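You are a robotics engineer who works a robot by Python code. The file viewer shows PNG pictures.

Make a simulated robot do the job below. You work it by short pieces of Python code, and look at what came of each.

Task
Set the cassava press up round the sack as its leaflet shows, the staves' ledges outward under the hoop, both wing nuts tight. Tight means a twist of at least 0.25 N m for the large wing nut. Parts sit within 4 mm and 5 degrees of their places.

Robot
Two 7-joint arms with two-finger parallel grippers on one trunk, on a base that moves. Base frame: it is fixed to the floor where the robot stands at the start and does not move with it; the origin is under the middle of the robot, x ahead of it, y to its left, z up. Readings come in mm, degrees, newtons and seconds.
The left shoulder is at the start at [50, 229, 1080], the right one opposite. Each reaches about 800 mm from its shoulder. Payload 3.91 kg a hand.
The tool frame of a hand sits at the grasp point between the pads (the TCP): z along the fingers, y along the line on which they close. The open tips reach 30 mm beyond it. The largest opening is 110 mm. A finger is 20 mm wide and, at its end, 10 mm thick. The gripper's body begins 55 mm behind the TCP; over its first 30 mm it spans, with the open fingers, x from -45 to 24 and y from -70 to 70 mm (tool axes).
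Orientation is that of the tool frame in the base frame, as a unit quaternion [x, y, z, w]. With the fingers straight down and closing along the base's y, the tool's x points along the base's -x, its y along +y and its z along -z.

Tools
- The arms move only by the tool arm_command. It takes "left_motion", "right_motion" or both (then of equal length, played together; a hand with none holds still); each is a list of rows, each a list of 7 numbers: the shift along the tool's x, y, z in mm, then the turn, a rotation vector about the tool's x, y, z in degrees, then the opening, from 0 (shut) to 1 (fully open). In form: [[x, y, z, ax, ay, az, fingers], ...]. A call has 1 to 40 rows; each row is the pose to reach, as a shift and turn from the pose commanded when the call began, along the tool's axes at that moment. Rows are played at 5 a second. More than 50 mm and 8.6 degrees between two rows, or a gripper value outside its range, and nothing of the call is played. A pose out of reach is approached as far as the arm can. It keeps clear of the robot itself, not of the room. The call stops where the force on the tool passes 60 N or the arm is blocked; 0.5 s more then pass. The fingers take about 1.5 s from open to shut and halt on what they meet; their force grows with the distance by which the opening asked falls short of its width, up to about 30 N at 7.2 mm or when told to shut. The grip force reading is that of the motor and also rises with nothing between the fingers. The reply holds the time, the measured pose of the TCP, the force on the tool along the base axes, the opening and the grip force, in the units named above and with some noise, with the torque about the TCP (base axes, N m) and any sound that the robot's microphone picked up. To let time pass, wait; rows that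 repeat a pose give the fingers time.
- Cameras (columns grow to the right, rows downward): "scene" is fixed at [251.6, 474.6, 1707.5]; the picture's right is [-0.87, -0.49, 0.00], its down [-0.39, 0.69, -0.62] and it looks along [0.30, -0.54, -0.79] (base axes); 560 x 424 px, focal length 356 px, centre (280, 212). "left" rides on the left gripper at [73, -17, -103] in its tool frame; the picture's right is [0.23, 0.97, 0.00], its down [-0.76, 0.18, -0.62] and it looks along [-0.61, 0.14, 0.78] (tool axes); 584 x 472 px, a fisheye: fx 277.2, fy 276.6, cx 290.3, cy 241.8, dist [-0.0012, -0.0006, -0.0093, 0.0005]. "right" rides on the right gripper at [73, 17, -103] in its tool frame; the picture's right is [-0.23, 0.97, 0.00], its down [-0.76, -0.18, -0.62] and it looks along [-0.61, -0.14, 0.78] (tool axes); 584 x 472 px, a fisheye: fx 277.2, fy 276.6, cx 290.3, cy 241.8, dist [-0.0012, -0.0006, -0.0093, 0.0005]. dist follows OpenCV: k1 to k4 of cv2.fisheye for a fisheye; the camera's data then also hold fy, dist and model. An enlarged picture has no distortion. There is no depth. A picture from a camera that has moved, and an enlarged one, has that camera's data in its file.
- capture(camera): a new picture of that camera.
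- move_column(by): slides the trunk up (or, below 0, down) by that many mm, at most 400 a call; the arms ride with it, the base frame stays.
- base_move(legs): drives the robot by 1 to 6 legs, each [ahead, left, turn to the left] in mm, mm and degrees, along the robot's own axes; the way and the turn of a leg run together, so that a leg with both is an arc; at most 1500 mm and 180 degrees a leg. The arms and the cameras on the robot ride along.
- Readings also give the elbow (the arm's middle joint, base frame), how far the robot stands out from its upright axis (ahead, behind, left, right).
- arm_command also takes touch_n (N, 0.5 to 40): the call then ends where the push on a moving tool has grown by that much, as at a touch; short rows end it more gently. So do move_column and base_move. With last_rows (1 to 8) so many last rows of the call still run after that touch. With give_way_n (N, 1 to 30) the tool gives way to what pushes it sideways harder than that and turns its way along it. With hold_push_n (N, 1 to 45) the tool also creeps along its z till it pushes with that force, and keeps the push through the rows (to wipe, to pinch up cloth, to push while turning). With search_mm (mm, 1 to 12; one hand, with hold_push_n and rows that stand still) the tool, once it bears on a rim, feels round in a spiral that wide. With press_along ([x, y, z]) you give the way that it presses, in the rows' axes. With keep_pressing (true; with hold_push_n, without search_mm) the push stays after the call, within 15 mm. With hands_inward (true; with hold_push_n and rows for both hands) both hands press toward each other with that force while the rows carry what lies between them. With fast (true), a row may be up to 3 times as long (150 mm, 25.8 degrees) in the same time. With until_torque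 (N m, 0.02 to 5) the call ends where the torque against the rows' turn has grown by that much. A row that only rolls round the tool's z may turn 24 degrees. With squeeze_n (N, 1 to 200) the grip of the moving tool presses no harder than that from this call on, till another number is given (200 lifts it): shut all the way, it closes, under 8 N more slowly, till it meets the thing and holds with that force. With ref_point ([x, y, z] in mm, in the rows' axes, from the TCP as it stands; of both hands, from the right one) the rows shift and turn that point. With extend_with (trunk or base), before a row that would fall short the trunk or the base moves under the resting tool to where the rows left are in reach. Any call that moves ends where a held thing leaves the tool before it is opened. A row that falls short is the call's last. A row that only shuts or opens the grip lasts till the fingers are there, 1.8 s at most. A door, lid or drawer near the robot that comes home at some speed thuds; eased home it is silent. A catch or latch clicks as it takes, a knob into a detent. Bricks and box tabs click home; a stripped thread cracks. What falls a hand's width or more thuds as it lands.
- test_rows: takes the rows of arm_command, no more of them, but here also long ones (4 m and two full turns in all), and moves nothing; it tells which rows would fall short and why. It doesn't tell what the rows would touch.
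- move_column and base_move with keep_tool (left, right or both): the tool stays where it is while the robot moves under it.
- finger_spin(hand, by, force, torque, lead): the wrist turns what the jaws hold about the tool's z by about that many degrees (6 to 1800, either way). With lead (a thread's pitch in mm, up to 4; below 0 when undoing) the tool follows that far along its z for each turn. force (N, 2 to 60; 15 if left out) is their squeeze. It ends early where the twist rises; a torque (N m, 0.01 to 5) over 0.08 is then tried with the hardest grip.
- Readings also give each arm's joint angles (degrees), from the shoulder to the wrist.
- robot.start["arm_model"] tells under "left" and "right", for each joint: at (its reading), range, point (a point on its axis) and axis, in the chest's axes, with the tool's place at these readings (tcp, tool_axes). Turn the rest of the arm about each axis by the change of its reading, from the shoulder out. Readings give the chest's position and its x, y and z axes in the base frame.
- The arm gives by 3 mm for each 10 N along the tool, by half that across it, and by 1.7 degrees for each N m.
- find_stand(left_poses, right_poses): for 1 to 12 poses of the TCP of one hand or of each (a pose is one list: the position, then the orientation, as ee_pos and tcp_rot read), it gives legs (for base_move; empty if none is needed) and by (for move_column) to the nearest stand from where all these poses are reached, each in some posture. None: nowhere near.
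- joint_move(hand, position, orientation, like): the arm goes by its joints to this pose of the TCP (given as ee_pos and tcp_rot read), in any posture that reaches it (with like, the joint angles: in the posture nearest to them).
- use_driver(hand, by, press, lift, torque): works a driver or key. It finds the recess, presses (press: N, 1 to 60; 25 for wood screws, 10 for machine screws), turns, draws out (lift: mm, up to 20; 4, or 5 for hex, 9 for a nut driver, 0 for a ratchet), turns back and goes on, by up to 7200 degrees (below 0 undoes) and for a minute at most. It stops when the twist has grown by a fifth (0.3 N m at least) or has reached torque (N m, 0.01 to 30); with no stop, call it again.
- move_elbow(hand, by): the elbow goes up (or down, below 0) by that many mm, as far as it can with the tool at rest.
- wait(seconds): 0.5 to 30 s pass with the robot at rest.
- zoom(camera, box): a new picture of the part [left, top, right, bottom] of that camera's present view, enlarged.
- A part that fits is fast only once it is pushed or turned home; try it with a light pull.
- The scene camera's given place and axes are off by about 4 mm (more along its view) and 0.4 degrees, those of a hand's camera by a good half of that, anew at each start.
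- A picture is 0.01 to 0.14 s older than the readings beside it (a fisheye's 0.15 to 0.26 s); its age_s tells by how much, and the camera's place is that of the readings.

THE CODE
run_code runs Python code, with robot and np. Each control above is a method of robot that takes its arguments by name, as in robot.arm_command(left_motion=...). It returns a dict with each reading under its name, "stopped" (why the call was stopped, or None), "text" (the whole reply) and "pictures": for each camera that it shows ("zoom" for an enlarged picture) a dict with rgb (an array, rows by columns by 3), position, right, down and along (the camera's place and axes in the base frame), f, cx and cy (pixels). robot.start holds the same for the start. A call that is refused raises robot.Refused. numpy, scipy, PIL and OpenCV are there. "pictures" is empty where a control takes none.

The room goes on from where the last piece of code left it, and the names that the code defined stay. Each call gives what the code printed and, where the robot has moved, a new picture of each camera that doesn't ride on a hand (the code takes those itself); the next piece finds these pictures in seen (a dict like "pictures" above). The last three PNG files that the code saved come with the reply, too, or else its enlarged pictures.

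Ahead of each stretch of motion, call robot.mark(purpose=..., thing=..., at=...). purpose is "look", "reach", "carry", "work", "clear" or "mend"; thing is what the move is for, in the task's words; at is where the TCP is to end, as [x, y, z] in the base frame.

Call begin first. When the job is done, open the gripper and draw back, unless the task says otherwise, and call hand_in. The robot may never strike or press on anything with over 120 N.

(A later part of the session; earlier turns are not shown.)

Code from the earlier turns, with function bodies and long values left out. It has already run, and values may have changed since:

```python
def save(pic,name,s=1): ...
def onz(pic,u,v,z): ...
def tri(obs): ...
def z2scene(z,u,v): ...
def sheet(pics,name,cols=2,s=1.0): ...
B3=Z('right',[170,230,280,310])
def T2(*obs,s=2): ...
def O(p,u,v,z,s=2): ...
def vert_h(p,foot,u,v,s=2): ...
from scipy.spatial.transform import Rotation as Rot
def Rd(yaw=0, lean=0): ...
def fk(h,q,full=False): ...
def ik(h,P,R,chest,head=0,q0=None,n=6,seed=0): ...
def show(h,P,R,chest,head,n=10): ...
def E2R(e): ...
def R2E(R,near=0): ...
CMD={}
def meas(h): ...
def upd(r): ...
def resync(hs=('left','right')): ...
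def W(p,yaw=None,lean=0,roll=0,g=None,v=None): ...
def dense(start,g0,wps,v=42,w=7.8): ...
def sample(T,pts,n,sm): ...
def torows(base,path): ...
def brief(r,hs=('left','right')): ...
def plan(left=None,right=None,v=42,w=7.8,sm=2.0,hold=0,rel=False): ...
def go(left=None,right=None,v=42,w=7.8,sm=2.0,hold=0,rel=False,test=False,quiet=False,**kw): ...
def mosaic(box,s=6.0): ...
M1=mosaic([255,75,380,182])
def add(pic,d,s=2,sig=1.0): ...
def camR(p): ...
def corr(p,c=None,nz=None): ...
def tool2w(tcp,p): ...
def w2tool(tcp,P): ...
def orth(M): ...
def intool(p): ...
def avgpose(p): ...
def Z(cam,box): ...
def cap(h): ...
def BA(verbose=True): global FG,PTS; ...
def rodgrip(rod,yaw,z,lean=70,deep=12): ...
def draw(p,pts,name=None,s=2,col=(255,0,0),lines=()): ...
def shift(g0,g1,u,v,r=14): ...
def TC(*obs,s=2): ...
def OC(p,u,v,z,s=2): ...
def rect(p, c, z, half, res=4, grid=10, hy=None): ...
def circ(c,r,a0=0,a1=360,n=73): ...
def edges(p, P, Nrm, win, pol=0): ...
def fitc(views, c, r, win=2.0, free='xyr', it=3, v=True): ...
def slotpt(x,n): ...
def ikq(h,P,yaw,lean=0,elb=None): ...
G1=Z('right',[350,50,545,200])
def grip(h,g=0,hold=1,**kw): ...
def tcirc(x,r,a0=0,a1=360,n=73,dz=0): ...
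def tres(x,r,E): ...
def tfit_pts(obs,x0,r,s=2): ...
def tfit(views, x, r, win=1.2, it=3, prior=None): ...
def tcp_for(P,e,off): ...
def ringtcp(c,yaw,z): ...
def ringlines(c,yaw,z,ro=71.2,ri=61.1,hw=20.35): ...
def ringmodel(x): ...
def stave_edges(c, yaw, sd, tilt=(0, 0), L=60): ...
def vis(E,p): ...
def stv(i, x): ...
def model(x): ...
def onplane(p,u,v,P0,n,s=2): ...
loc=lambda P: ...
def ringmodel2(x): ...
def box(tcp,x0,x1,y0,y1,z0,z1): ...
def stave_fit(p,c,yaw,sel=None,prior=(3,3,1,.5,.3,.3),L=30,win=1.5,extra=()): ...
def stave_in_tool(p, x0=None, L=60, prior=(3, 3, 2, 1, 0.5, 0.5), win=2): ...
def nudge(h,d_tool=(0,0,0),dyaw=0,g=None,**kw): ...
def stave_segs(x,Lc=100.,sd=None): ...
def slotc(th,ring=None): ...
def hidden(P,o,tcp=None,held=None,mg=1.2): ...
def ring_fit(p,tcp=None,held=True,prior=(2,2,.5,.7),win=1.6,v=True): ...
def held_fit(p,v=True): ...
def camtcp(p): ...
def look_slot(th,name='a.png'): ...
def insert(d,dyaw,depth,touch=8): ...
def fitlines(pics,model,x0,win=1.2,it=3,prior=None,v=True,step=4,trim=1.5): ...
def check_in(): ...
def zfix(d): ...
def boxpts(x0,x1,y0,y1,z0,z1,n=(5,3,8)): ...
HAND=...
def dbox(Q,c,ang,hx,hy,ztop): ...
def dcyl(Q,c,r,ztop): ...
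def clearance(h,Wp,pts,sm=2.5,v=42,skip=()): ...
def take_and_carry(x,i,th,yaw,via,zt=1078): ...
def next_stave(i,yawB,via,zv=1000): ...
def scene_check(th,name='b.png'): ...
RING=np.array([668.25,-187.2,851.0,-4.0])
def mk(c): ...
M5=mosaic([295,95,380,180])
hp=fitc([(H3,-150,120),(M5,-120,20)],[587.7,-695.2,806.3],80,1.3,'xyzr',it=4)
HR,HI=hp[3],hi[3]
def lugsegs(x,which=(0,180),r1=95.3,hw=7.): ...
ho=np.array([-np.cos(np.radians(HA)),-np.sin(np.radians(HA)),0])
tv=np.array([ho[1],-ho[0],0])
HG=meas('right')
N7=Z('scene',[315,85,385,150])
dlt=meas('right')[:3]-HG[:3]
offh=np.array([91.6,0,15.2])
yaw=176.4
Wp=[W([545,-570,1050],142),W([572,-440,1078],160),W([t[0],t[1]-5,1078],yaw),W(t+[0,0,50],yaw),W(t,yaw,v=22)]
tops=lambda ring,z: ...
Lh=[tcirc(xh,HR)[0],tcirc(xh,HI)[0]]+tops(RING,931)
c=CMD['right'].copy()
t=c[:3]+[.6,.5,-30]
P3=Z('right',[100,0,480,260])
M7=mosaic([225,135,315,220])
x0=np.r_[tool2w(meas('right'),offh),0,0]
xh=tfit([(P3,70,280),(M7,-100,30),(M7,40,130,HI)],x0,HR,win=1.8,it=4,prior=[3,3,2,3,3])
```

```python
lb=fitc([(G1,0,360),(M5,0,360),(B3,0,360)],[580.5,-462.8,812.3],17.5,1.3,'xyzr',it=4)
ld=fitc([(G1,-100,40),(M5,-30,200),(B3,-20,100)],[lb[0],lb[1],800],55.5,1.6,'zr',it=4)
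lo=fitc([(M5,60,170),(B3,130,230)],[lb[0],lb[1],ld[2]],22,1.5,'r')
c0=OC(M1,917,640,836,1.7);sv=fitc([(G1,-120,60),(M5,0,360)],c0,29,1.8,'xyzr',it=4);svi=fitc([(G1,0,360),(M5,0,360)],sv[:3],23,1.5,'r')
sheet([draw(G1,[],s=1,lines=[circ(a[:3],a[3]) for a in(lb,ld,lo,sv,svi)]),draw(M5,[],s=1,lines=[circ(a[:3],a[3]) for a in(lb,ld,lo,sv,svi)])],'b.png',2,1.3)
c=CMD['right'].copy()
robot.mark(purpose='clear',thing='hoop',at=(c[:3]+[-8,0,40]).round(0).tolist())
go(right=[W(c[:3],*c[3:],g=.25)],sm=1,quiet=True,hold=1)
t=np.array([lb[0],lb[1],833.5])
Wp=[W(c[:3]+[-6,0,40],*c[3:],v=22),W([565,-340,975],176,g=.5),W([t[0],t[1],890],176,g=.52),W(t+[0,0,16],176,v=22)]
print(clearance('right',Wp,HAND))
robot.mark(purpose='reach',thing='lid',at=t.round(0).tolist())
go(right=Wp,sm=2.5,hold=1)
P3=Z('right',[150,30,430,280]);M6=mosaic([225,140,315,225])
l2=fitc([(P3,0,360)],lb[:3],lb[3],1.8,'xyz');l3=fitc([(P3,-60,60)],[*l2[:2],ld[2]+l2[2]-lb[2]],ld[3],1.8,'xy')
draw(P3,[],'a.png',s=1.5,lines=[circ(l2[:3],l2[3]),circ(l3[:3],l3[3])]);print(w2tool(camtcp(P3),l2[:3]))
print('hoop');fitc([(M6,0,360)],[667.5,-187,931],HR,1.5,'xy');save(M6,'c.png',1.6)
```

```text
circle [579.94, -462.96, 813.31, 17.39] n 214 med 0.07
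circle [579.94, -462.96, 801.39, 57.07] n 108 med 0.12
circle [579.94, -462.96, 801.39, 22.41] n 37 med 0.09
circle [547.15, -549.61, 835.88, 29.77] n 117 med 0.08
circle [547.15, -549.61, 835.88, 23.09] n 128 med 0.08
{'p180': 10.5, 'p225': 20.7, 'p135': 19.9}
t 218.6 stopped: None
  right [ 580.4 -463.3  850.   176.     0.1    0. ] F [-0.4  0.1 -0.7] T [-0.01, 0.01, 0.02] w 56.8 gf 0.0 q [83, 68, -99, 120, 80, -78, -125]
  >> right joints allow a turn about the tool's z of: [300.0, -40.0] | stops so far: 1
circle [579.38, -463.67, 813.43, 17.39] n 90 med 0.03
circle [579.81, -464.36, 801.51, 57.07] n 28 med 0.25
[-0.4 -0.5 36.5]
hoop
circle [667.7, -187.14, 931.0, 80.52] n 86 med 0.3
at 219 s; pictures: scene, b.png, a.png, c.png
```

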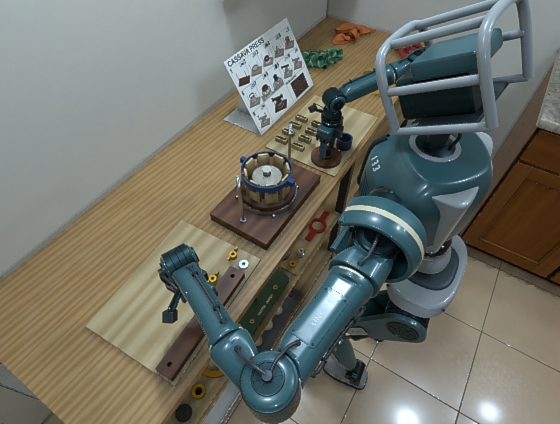

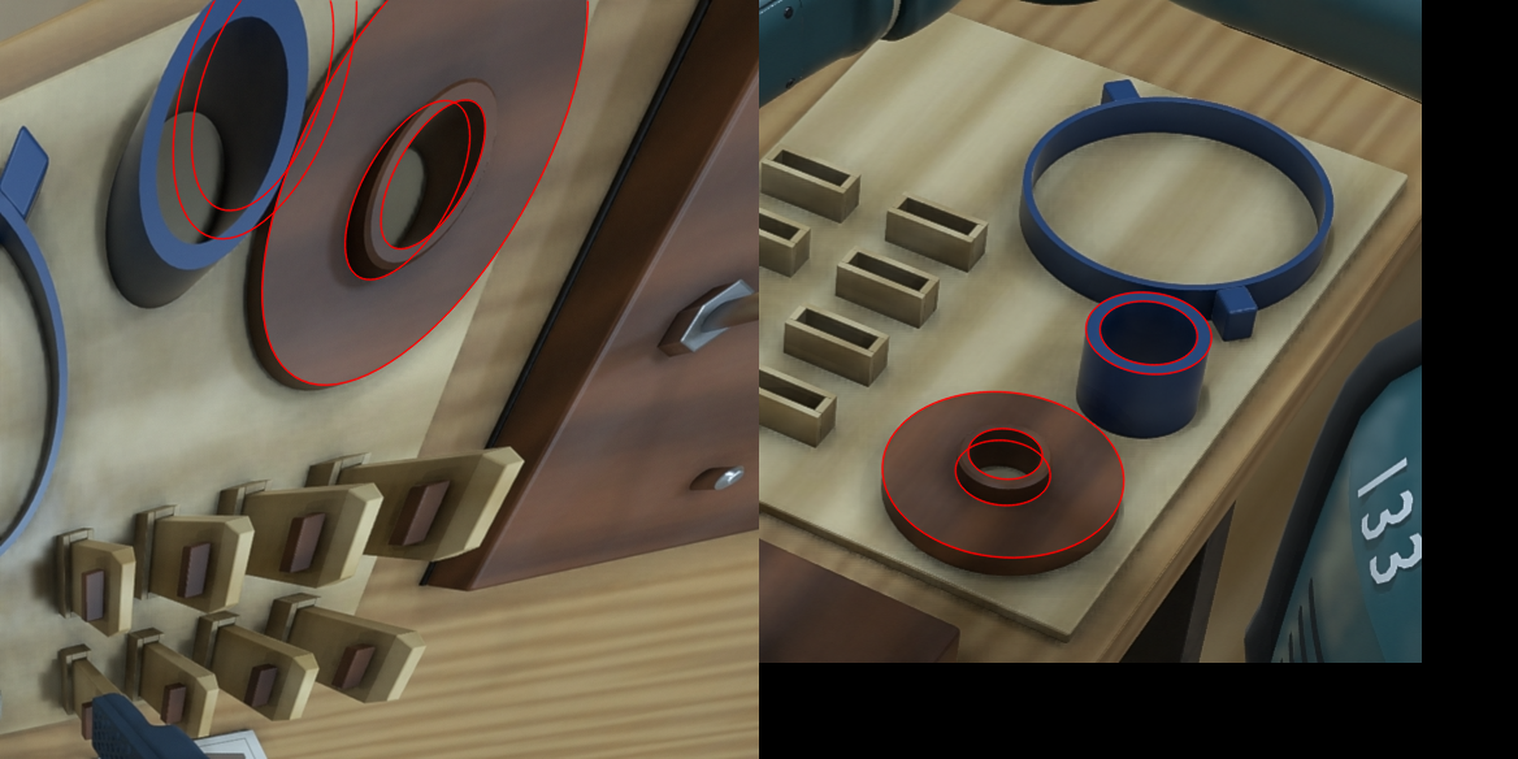

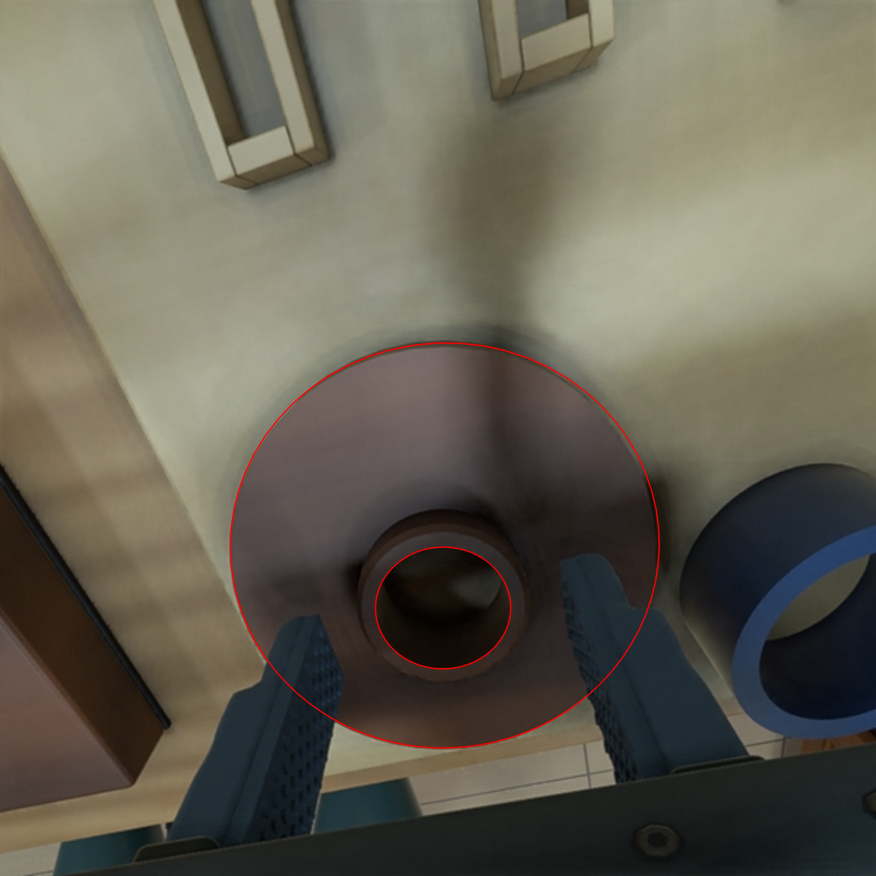

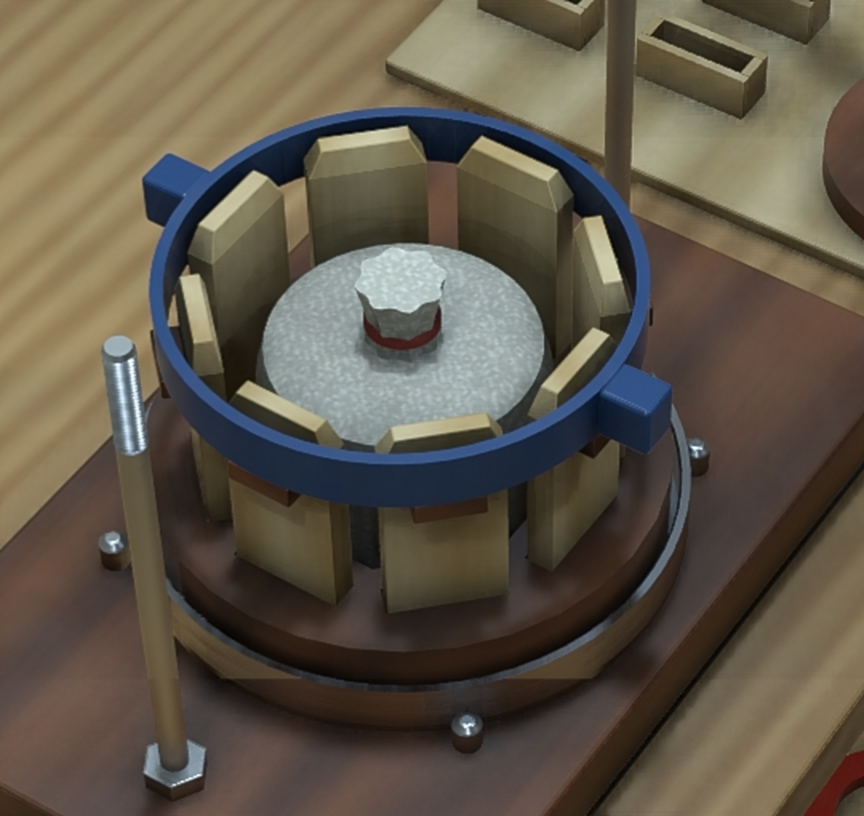

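```python
nudge('right',[-.3,-.4,15.7],g=.49,v=10,sm=1.5)
grip('right',0)
LG=meas('right');SC=np.array([667.9,-186.9])
t=np.r_[SC,983.]
Wp=[W([578,-455,930],176),W([570,-330,1000],176),W([590,-255,1003],176),W([SC[0],SC[1],1003],176),W(t,176,v=15)]
LID=np.vstack([circ([0,0,z],57,n=37) for z in(33,46)])
print(clearance('right',Wp,np.vstack([HAND,LID]),sm=3,v=36))
robot.mark(purpose='carry',thing='lid',at=t.round(0).tolist())
go(right=Wp,sm=3,v=36,hold=1)
P3=Z('right',[150,30,430,280]);M7=mosaic([225,130,315,215]);tc=camtcp(P3)
l2=fitc([(P3,-70,70),(P3,110,250)],tool2w(tc,[0,0,21]),lb[3],1.8,'xyz');print(w2tool(tc,l2[:3]))
l3=fitc([(M7,20,200)],l2[:3]-[0,0,12],ld[3],1.8,'xy')
h3=fitc([(P3,-70,70)],[667.7,-187.1,931],HR,1.8,'xy')
draw(P3,[],'a.png',lines=[circ(l2[:3],l2[3]),circ(l2[:3]-[0,0,12],57),circ(h3[:3],HR),circ([*SC,929],13.5)]);draw(M7,[],'b.png',s=1.6,lines=[circ(l3[:3],57)])
```

```text
t 219.7 stopped: None
  right [ 580.3 -464.4  833.7  176.     0.1    0. ] F [ 0.3  0.7 -0.1] T [0.02, -0.02, -0.02] w 54.6 gf 0.0 q [81, 67, -100, 119, 78, -76, -125]
  >> right joints allow a turn about the tool's z of: [300.0, -40.0] | stops so far: 1
t 220.7 stopped: None
  right [ 580.3 -464.2  833.8  176.    -0.     0. ] F [0.2 0.8 0.3] T [0.0, 0.03, -0.02] w 44.0 gf 29.1 q [81, 67, -100, 119, 78, -76, -125]
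  >> right joints allow a turn about the tool's z of: [300.0, -40.0] | stops so far: 1
{'rod1': 21.5, 'sack': 21.0, 'p0': 7.4, 'p180': 7.0, 'p315': 7.6, 'p270': 7.4, 'p45': 7.4, 'p225': 7.3, 'p135': 7.1, 'p90': 7.1}
t 224.4 stopped: None
  right [ 668.2 -187.7  982.6  176.    -0.     0. ] F [-0.3  0.6 -1.1] T [0.01, 0.01, -0.02] w 44.0 gf 29.7 q [96, 15, -90, 90, 95, -92, -103]
  >> right joints allow a turn about the tool's z of: [280.0, -60.0] | stops so far: 1
circle [668.65, -188.35, 963.98, 17.39] n 70 med 0.03
[ 0.   0.1 19.1]
circle [667.38, -187.4, 951.98, 57.07] n 44 med 0.05
circle [667.48, -185.76, 931.0, 80.52] n 33 med 0.04
at 224 s; pictures: scene, a.png, b.png
```

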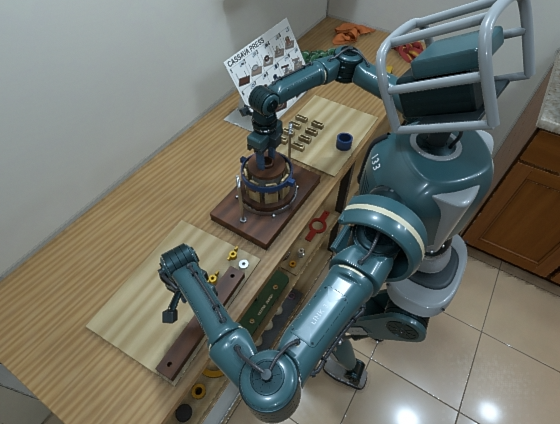

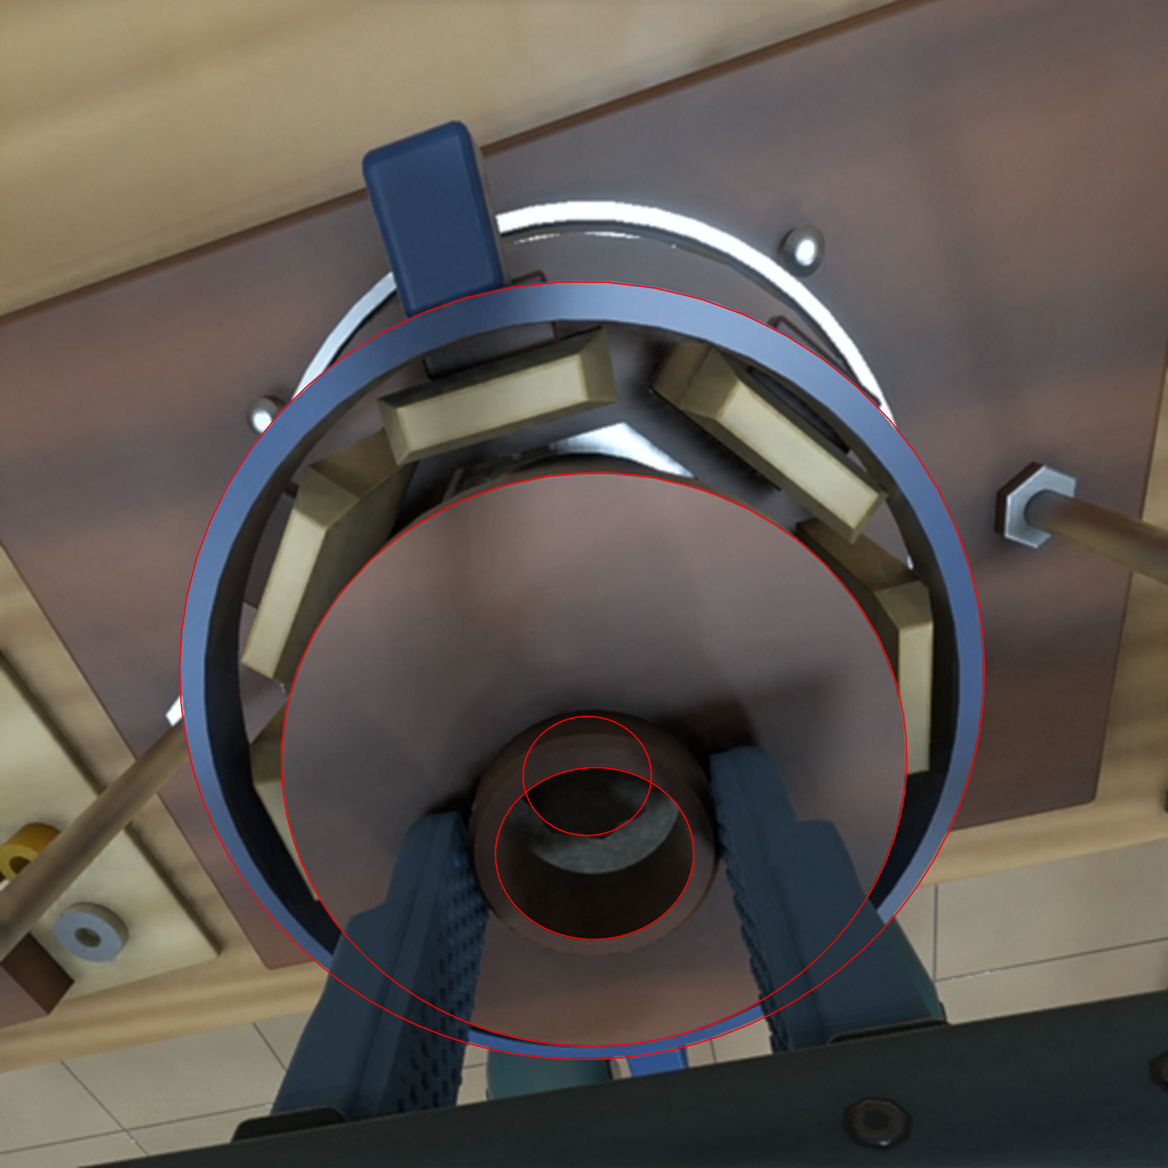

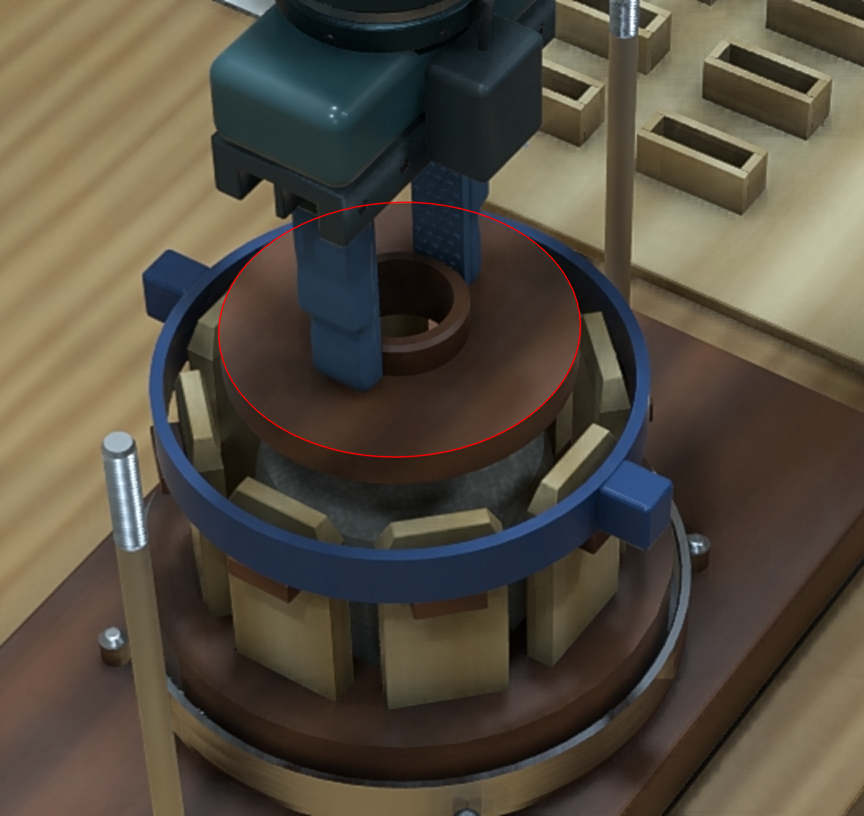

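```python
c=CMD['right'].copy();t=c[:3]+[.4,.8,-42]
robot.mark(purpose='carry',thing='lid',at=t.round(0).tolist())
go(right=[W(c[:3]+[.4,.8,-6],*c[3:],v=4),W(t,*c[3:])],v=4.8,sm=1,touch_n=6,hold=1)
P3=Z('right',[150,30,430,280]);M7=mosaic([225,135,315,220]);tc=camtcp(P3)
l2=fitc([(P3,-70,70),(P3,110,250)],tool2w(tc,[0,0,20]),lb[3],1.8,'xyz');print(w2tool(tc,l2[:3]))
sheet([draw(P3,[],s=1,lines=[circ(l2[:3],l2[3])]),M7],'a.png',2,1.3)
print('sleeve',TC((G1,340,203),(M1,917*2/1.7,640*2/1.7)))
```

```text
t 227.1 stopped: stopped in row 11 (right hand): the force on the tool changed by as much as was asked; the commanded pose now lies on the row's line, as far along as the tool got
  right [ 669.1 -186.7  950.7  176.    -0.     0. ] F [-0.7  0.   1.3] T [-0.03, -0.04, 0.0] w 44.0 gf 29.8 q [92, 15, -91, 90, 92, -89, -103]
  >> right joints allow a turn about the tool's z of: [270.0, -60.0] | stops so far: 1 | stopped in row 11 (right hand): the force on the tool changed by as much as was asked; the commanded pose now lies on the row's line, as far along as the tool got
circle [669.25, -187.29, 931.43, 17.39] n 70 med 0.02
[ 0.   0.1 19.1]
sleeve (array([ 548.9, -558.3,  828.4]), array([1., 1.]))
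at 227 s; pictures: scene, a.png
```

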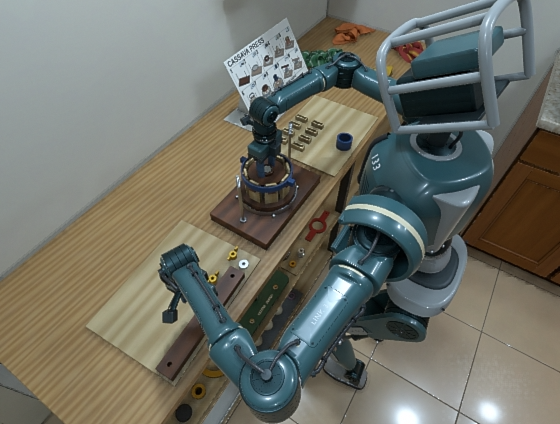

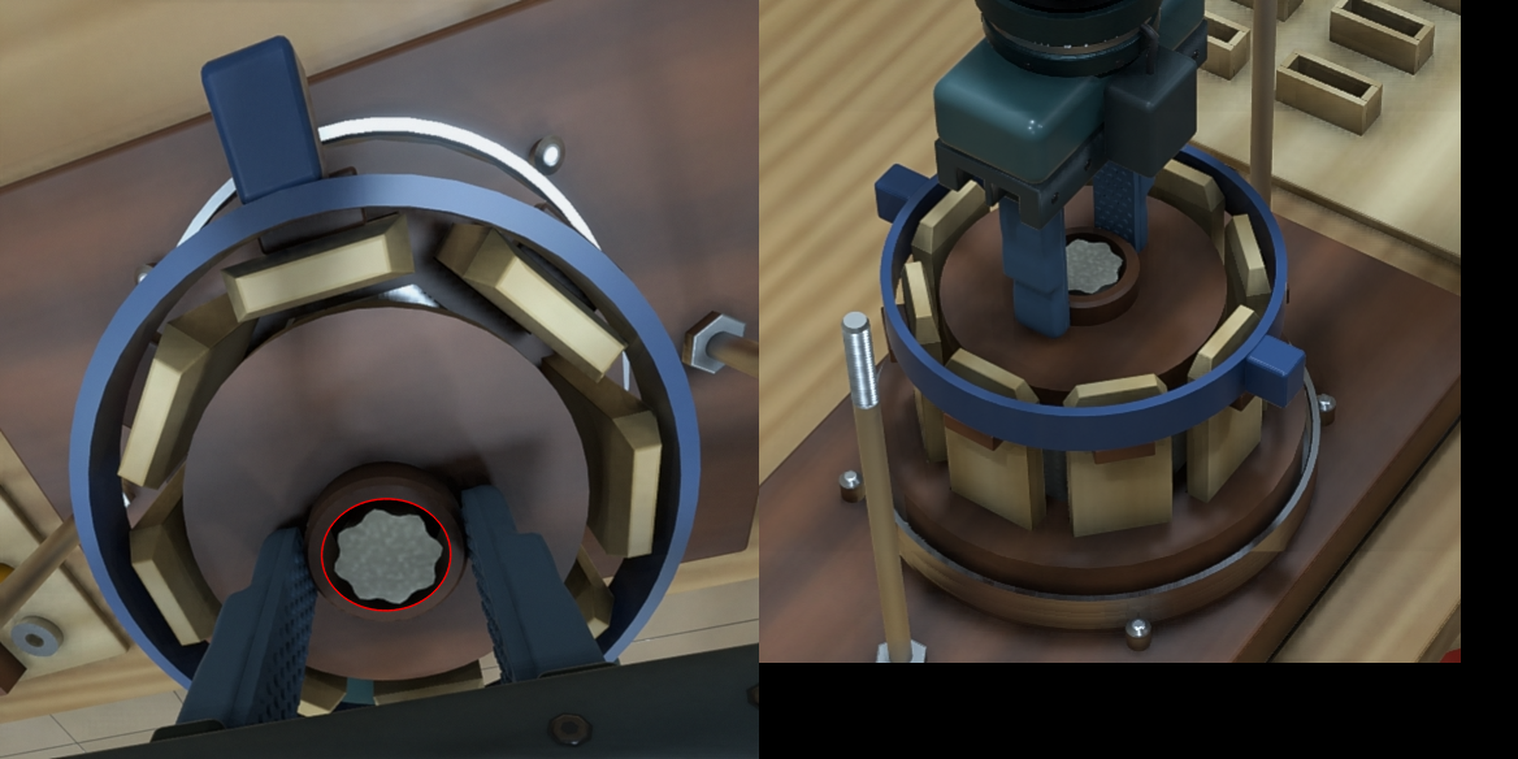

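```python
sv=fitc([(G1,-120,60),(M5,0,360)],[548.9,-558.3,828.4],30,1.6,'xyzr',it=4);svi=fitc([(G1,0,360),(M5,0,360)],sv[:3],23.2,1.3,'r')
c=CMD['right'].copy()
robot.mark(purpose='clear',thing='lid',at=(c[:3]+[0,0,40]).round(0).tolist())
go(right=[W(c[:3],*c[3:],g=.5)],sm=1,quiet=True,hold=1)
t=np.array([sv[0],sv[1],837.])
Wp=[W(c[:3]+[0,0,42],*c[3:],v=22),W([590,-250,995],176,g=.6),W([565,-350,980],176,g=.68),W([t[0],t[1],905],176),W(t,176,v=22)]
print(clearance('right',Wp,np.vstack([HAND,boxpts(-10,10,-54,54,-55,31,(3,9,8))])))
assert 'every row' in go(right=Wp,sm=2.5,test=True)['text']
robot.mark(purpose='reach',thing='sleeve',at=t.round(0).tolist())
go(right=Wp,sm=2.5,hold=1)
P3=Z('right',[170,70,410,290]);M6=mosaic([225,140,315,225]);tc=camtcp(P3)
s2=fitc([(P3,0,360)],sv[:3],svi[3],2,'xyz');print(w2tool(tc,s2[:3]))
draw(P3,[],'a.png',s=1.5,lines=[circ(s2[:3],s2[3]),circ(s2[:3],sv[3])])
print('lid');l4=fitc([(M6,0,360)],[669,-187.2,931],17.4,1.5,'xy');draw(M6,[],'c.png',s=1.6,lines=[circ(l4[:3],l4[3])])
```

```text
circle [549.84, -558.63, 828.14, 30.05] n 131 med 0.05
circle [549.84, -558.63, 828.14, 23.39] n 180 med 0.08
{'sack': -10.4, 'p315': 18.6, 'p270': 7.6, 'p45': 18.4, 'p225': 20.1, 'p135': 20.0, 'p90': 6.5}
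18 rows: every row is in reach
t 232.9 stopped: None
  right [ 550.6 -558.2  836.4  175.9   -0.2   -0. ] F [-0.2  0.4 -0.8] T [-0.01, -0.03, -0.03] w 74.9 gf 0.1 q [77, 83, -97, 118, 79, -73, -142]
  >> right joints allow a turn about the tool's z of: [310.0, -30.0] | stops so far: 1
circle [550.73, -558.94, 829.28, 23.39] n 90 med 0.01
[ 0.7 -0.2  6.9]
lid
circle [668.31, -186.78, 931.0, 17.4] n 82 med 0.05
at 233 s; pictures: scene, a.png, c.png
```

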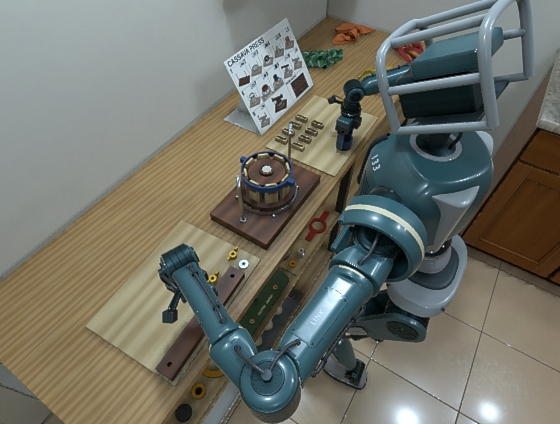

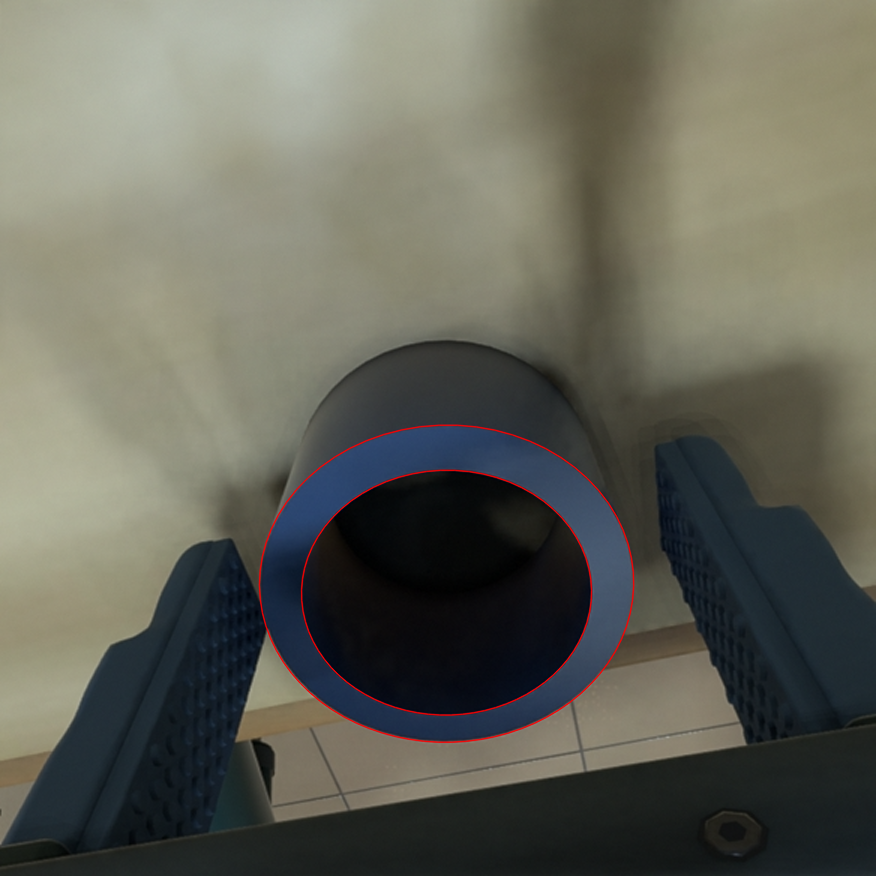

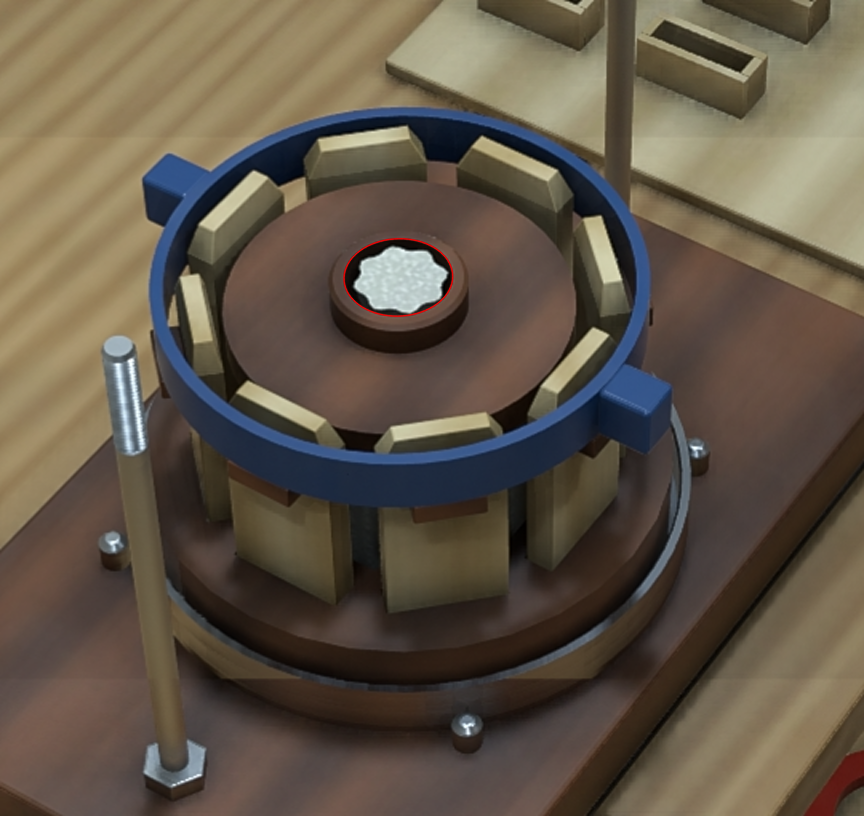

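```python
nudge('right',[.6,-.2,0],g=.62,sm=1,quiet=True);grip('right',0)
t=np.array([668.6,-187.0,983.])
Wp=[W([555,-540,925],176),W([580,-340,1000],176),W([600,-255,1002],176),W([t[0],t[1],1002],176),W(t,176,v=15)]
print(clearance('right',Wp,np.vstack([HAND,circ([0,0,47],30,n=25),circ([0,0,7],30,n=25),boxpts(-10,10,-46,46,-55,31,(3,9,8))]),sm=3,v=38))
robot.mark(purpose='carry',thing='sleeve',at=t.round(0).tolist())
go(right=Wp,sm=3,v=38,hold=1)
P3=Z('right',[170,60,410,290]);M7=mosaic([235,135,305,205]);tc=camtcp(P3)
s2=fitc([(P3,-70,70),(P3,110,250)],tool2w(tc,[0,0,7]),svi[3],1.8,'xyz');print(w2tool(tc,s2[:3]))
l3=fitc([(P3,-60,60)],[668.6,-187,919],57.05,1.6,'xy')
print('scene');s3=fitc([(M7,110,190)],[s2[0],s2[1],s2[2]-40.2],30.05,1.5,'xy');s4=fitc([(M7,130,250)],s2[:3],30.05,1.5,'xy');l5=fitc([(M7,60,200)],[668.6,-187,919],57.05,1.5,'xy')
draw(P3,[],'a.png',s=1.6,lines=[circ(s2[:3],s2[3]),circ(l3[:3],57)]);draw(M7,[],'b.png',s=2.4,lines=[circ(s3[:3],30),circ(s4[:3],30),circ(l5[:3],57)])
```

```text
t 234.5 stopped: None
  right [ 550.  -556.8  837.3  175.9   -0.1   -0. ] F [ 0.5 -0.9 -0.6] T [-0.01, -0.01, -0.07] w 59.4 gf 30.0 q [77, 83, -97, 118, 79, -74, -142]
  >> right joints allow a turn about the tool's z of: [310.0, -30.0] | stops so far: 1
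{'sack': 15.4, 'p180': 24.0, 'p270': 23.3, 'p225': 21.9}
t 238.4 stopped: None
  right [ 667.5 -186.8  982.2  175.9   -0.1   -0. ] F [-1.  -0.6 -1.6] T [-0.03, 0.0, -0.01] w 59.4 gf 30.5 q [95, 15, -89, 90, 95, -92, -103]
  >> right joints allow a turn about the tool's z of: [280.0, -60.0] | stops so far: 1
circle [666.98, -187.68, 975.49, 23.39] n 70 med 0.01
[-0.2  0.1  7.1]
circle [668.05, -187.54, 919.0, 57.05] n 29 med 0.1
scene
circle [666.47, -186.46, 935.29, 30.05] n 20 med 0.06
circle [666.88, -187.36, 975.49, 30.05] n 27 med 0.07
circle [668.26, -186.84, 919.0, 57.05] n 20 med 0.05
at 238 s; pictures: scene, a.png, b.png
```

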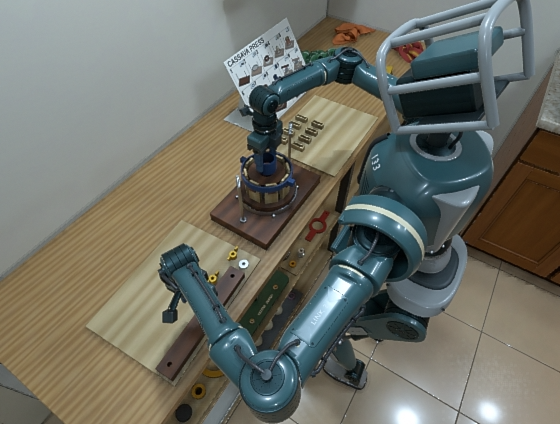

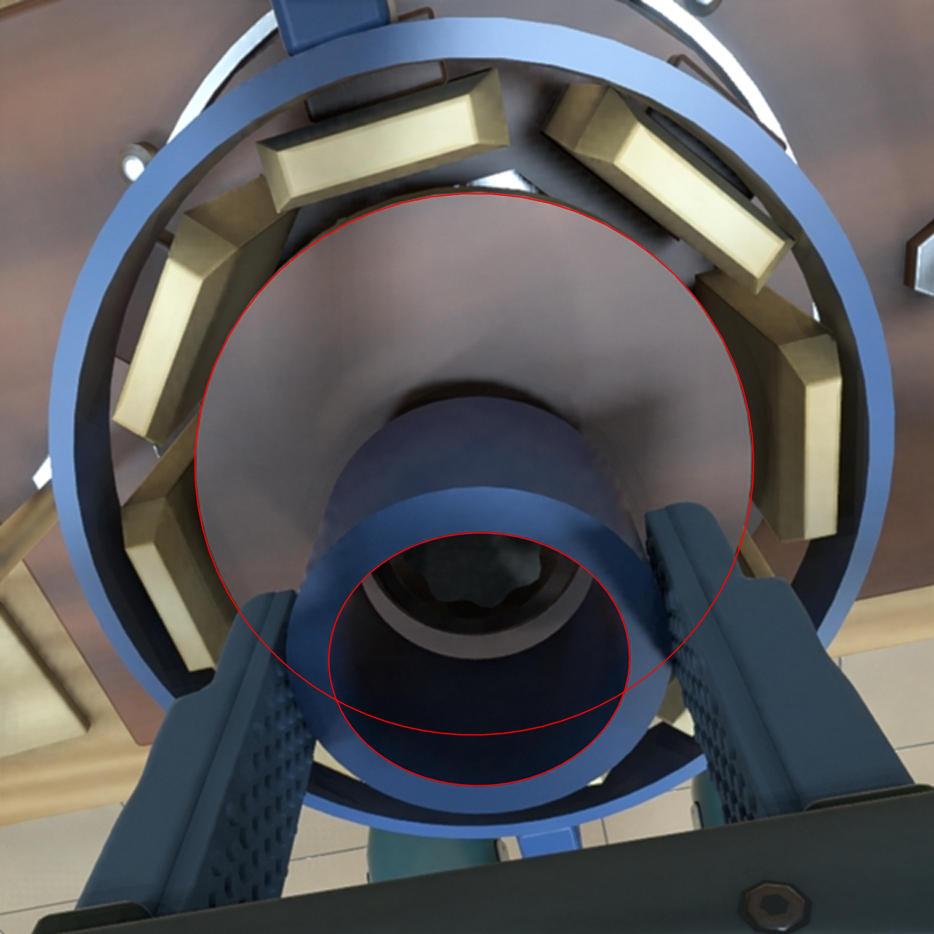

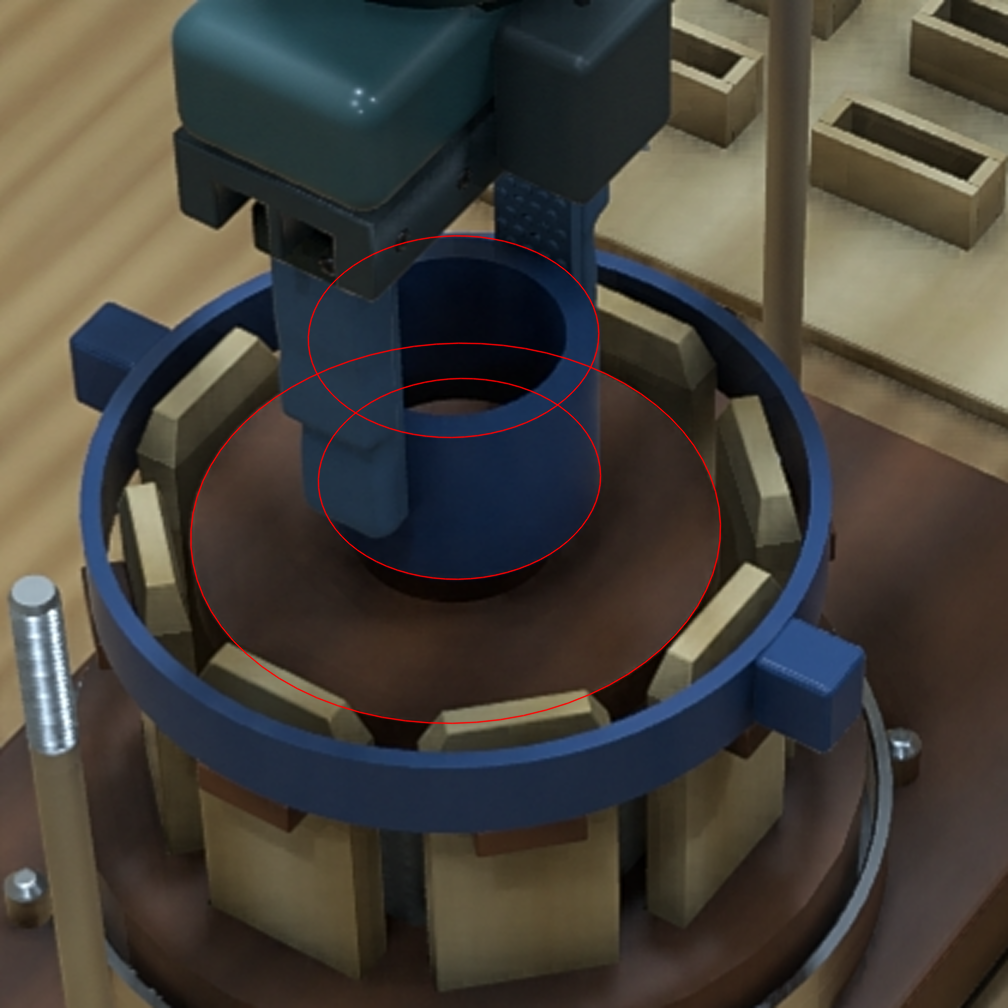

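```python
c=CMD['right'].copy();t=c[:3]+[1.3,.1,-20]
robot.mark(purpose='carry',thing='sleeve',at=t.round(0).tolist())
go(right=[W(c[:3]+[1.3,.1,-2],*c[3:],v=2),W(t,*c[3:])],v=4,sm=1,touch_n=6,hold=1)
P3=Z('right',[170,60,410,290]);M7=mosaic([235,135,305,205]);tc=camtcp(P3)
s2=fitc([(P3,-70,70),(P3,110,250)],tool2w(tc,[0,0,7]),svi[3],1.8,'xyz');print(w2tool(tc,s2[:3]))
sheet([draw(P3,[],s=1,lines=[circ(s2[:3],s2[3])]),draw(M7,[],s=1.4)],'a.png',2,1.2)
c=CMD['right'].copy()
Wp=[W(c[:3]+[0,0,45],*c[3:],v=22),W([610,-240,1065],165,8),W([600,-400,1075],130,35),W([630,-540,1060],100,55)]
go(right=Wp,sm=2.5,test=True)
print(clearance('right',Wp,np.vstack([HAND,boxpts(-10,10,-50,50,-55,31,(3,9,8))])))
```

```text
t 240.5 stopped: stopped in row 8 (right hand): the force on the tool changed by as much as was asked; the commanded pose now lies on the row's line, as far along as the tool got
  right [ 669.2 -184.8  969.2  175.9   -0.2   -0. ] F [-0.8  0.4  0.5] T [0.01, 0.01, 0.01] w 59.4 gf 30.0 q [94, 15, -90, 90, 93, -91, -103]
  >> right joints allow a turn about the tool's z of: [300.0, -60.0] | stops so far: 1 | stopped in row 8 (right hand): the force on the tool changed by as much as was asked; the commanded pose now lies on the row's line, as far along as the tool got
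circle [670.02, -186.23, 962.06, 23.39] n 70 med 0.02
[-0.3  0.1  7.2]
18 rows: every row is in reach
{'sack': 8.0, 'p315': 22.2, 'p270': 15.7, 'p45': 20.3, 'p225': 23.5, 'p135': 22.1, 'p90': 11.7}
at 240 s; pictures: scene, a.png
```

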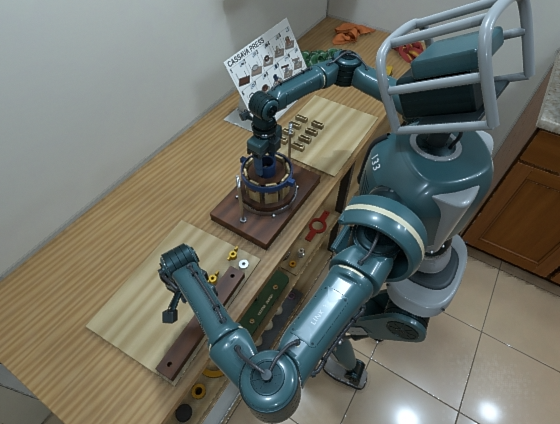

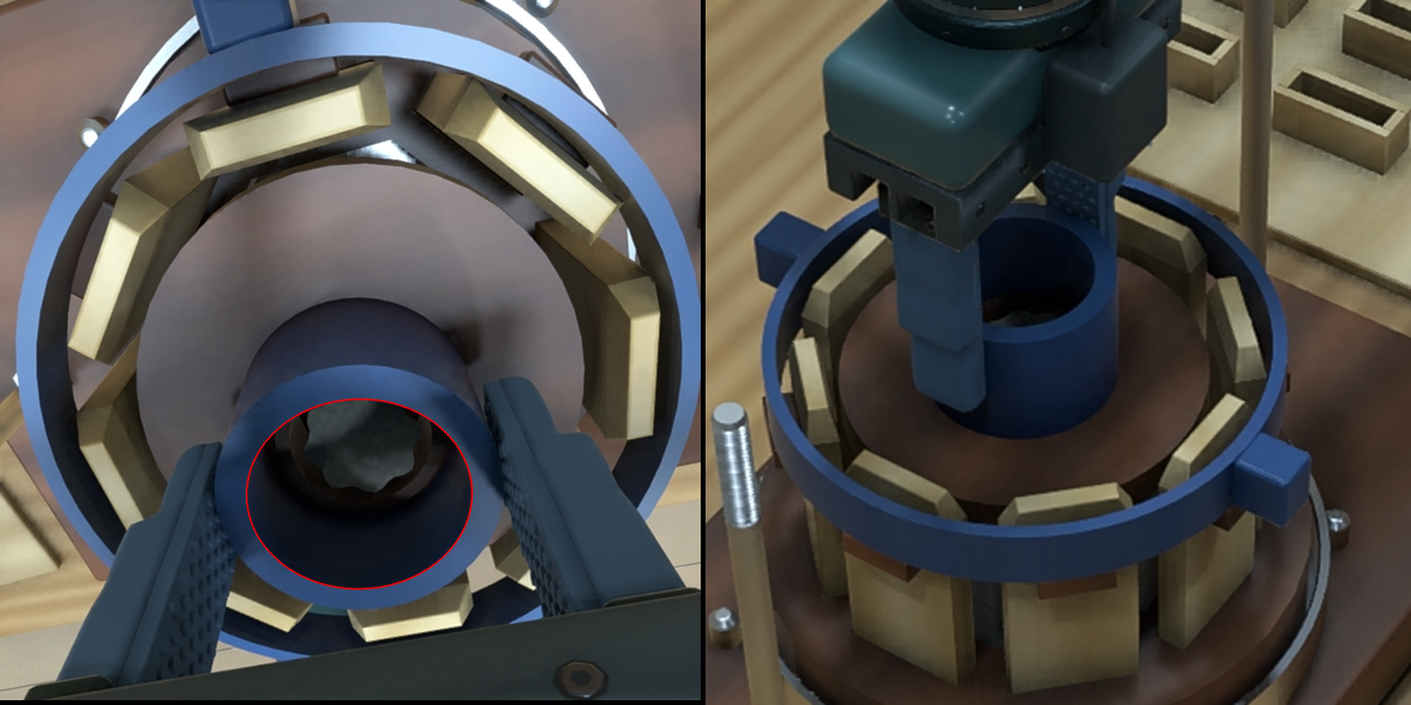

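```python
l3=fitc([(P3,-100,100)],[669.5,-186,920],57.05,1.8,'xyz');h3=fitc([(P3,-100,100)],[668,-186,932],HR,1.8,'xyz')
print('sleeve top over lid',s2[2]-l3[2],'over hoop',s2[2]-h3[2])
print('scene');a=fitc([(M7,130,250)],[668.3,-186.8,960],30.05,2,'z');b=fitc([(M7,110,190)],[668.3,-186.8,919.5],30.05,2,'z');l5=fitc([(M7,60,200)],[668.3,-186.8,919],57.05,1.5,'xy')
Ph=Z('right',[245,150,335,215]);save(Ph,'a.png',1.5)
draw(M7,[],'b.png',s=2.4,lines=[circ(a[:3],30),circ(b[:3],30)])
```

```text
circle [669.03, -186.58, 920.67, 57.05] n 48 med 0.04
circle [667.56, -185.61, 933.01, 80.52] n 48 med 0.04
sleeve top over lid 41.38687231114557 over hoop 29.049800119562974
scene
circle [668.3, -186.8, 960.63, 30.05] n 26 med 0.27
circle [668.3, -186.8, 919.66, 30.05] n 20 med 0.35
circle [668.22, -186.86, 919.0, 57.05] n 21 med 0.07
at 240 s; pictures: a.png, b.png
```

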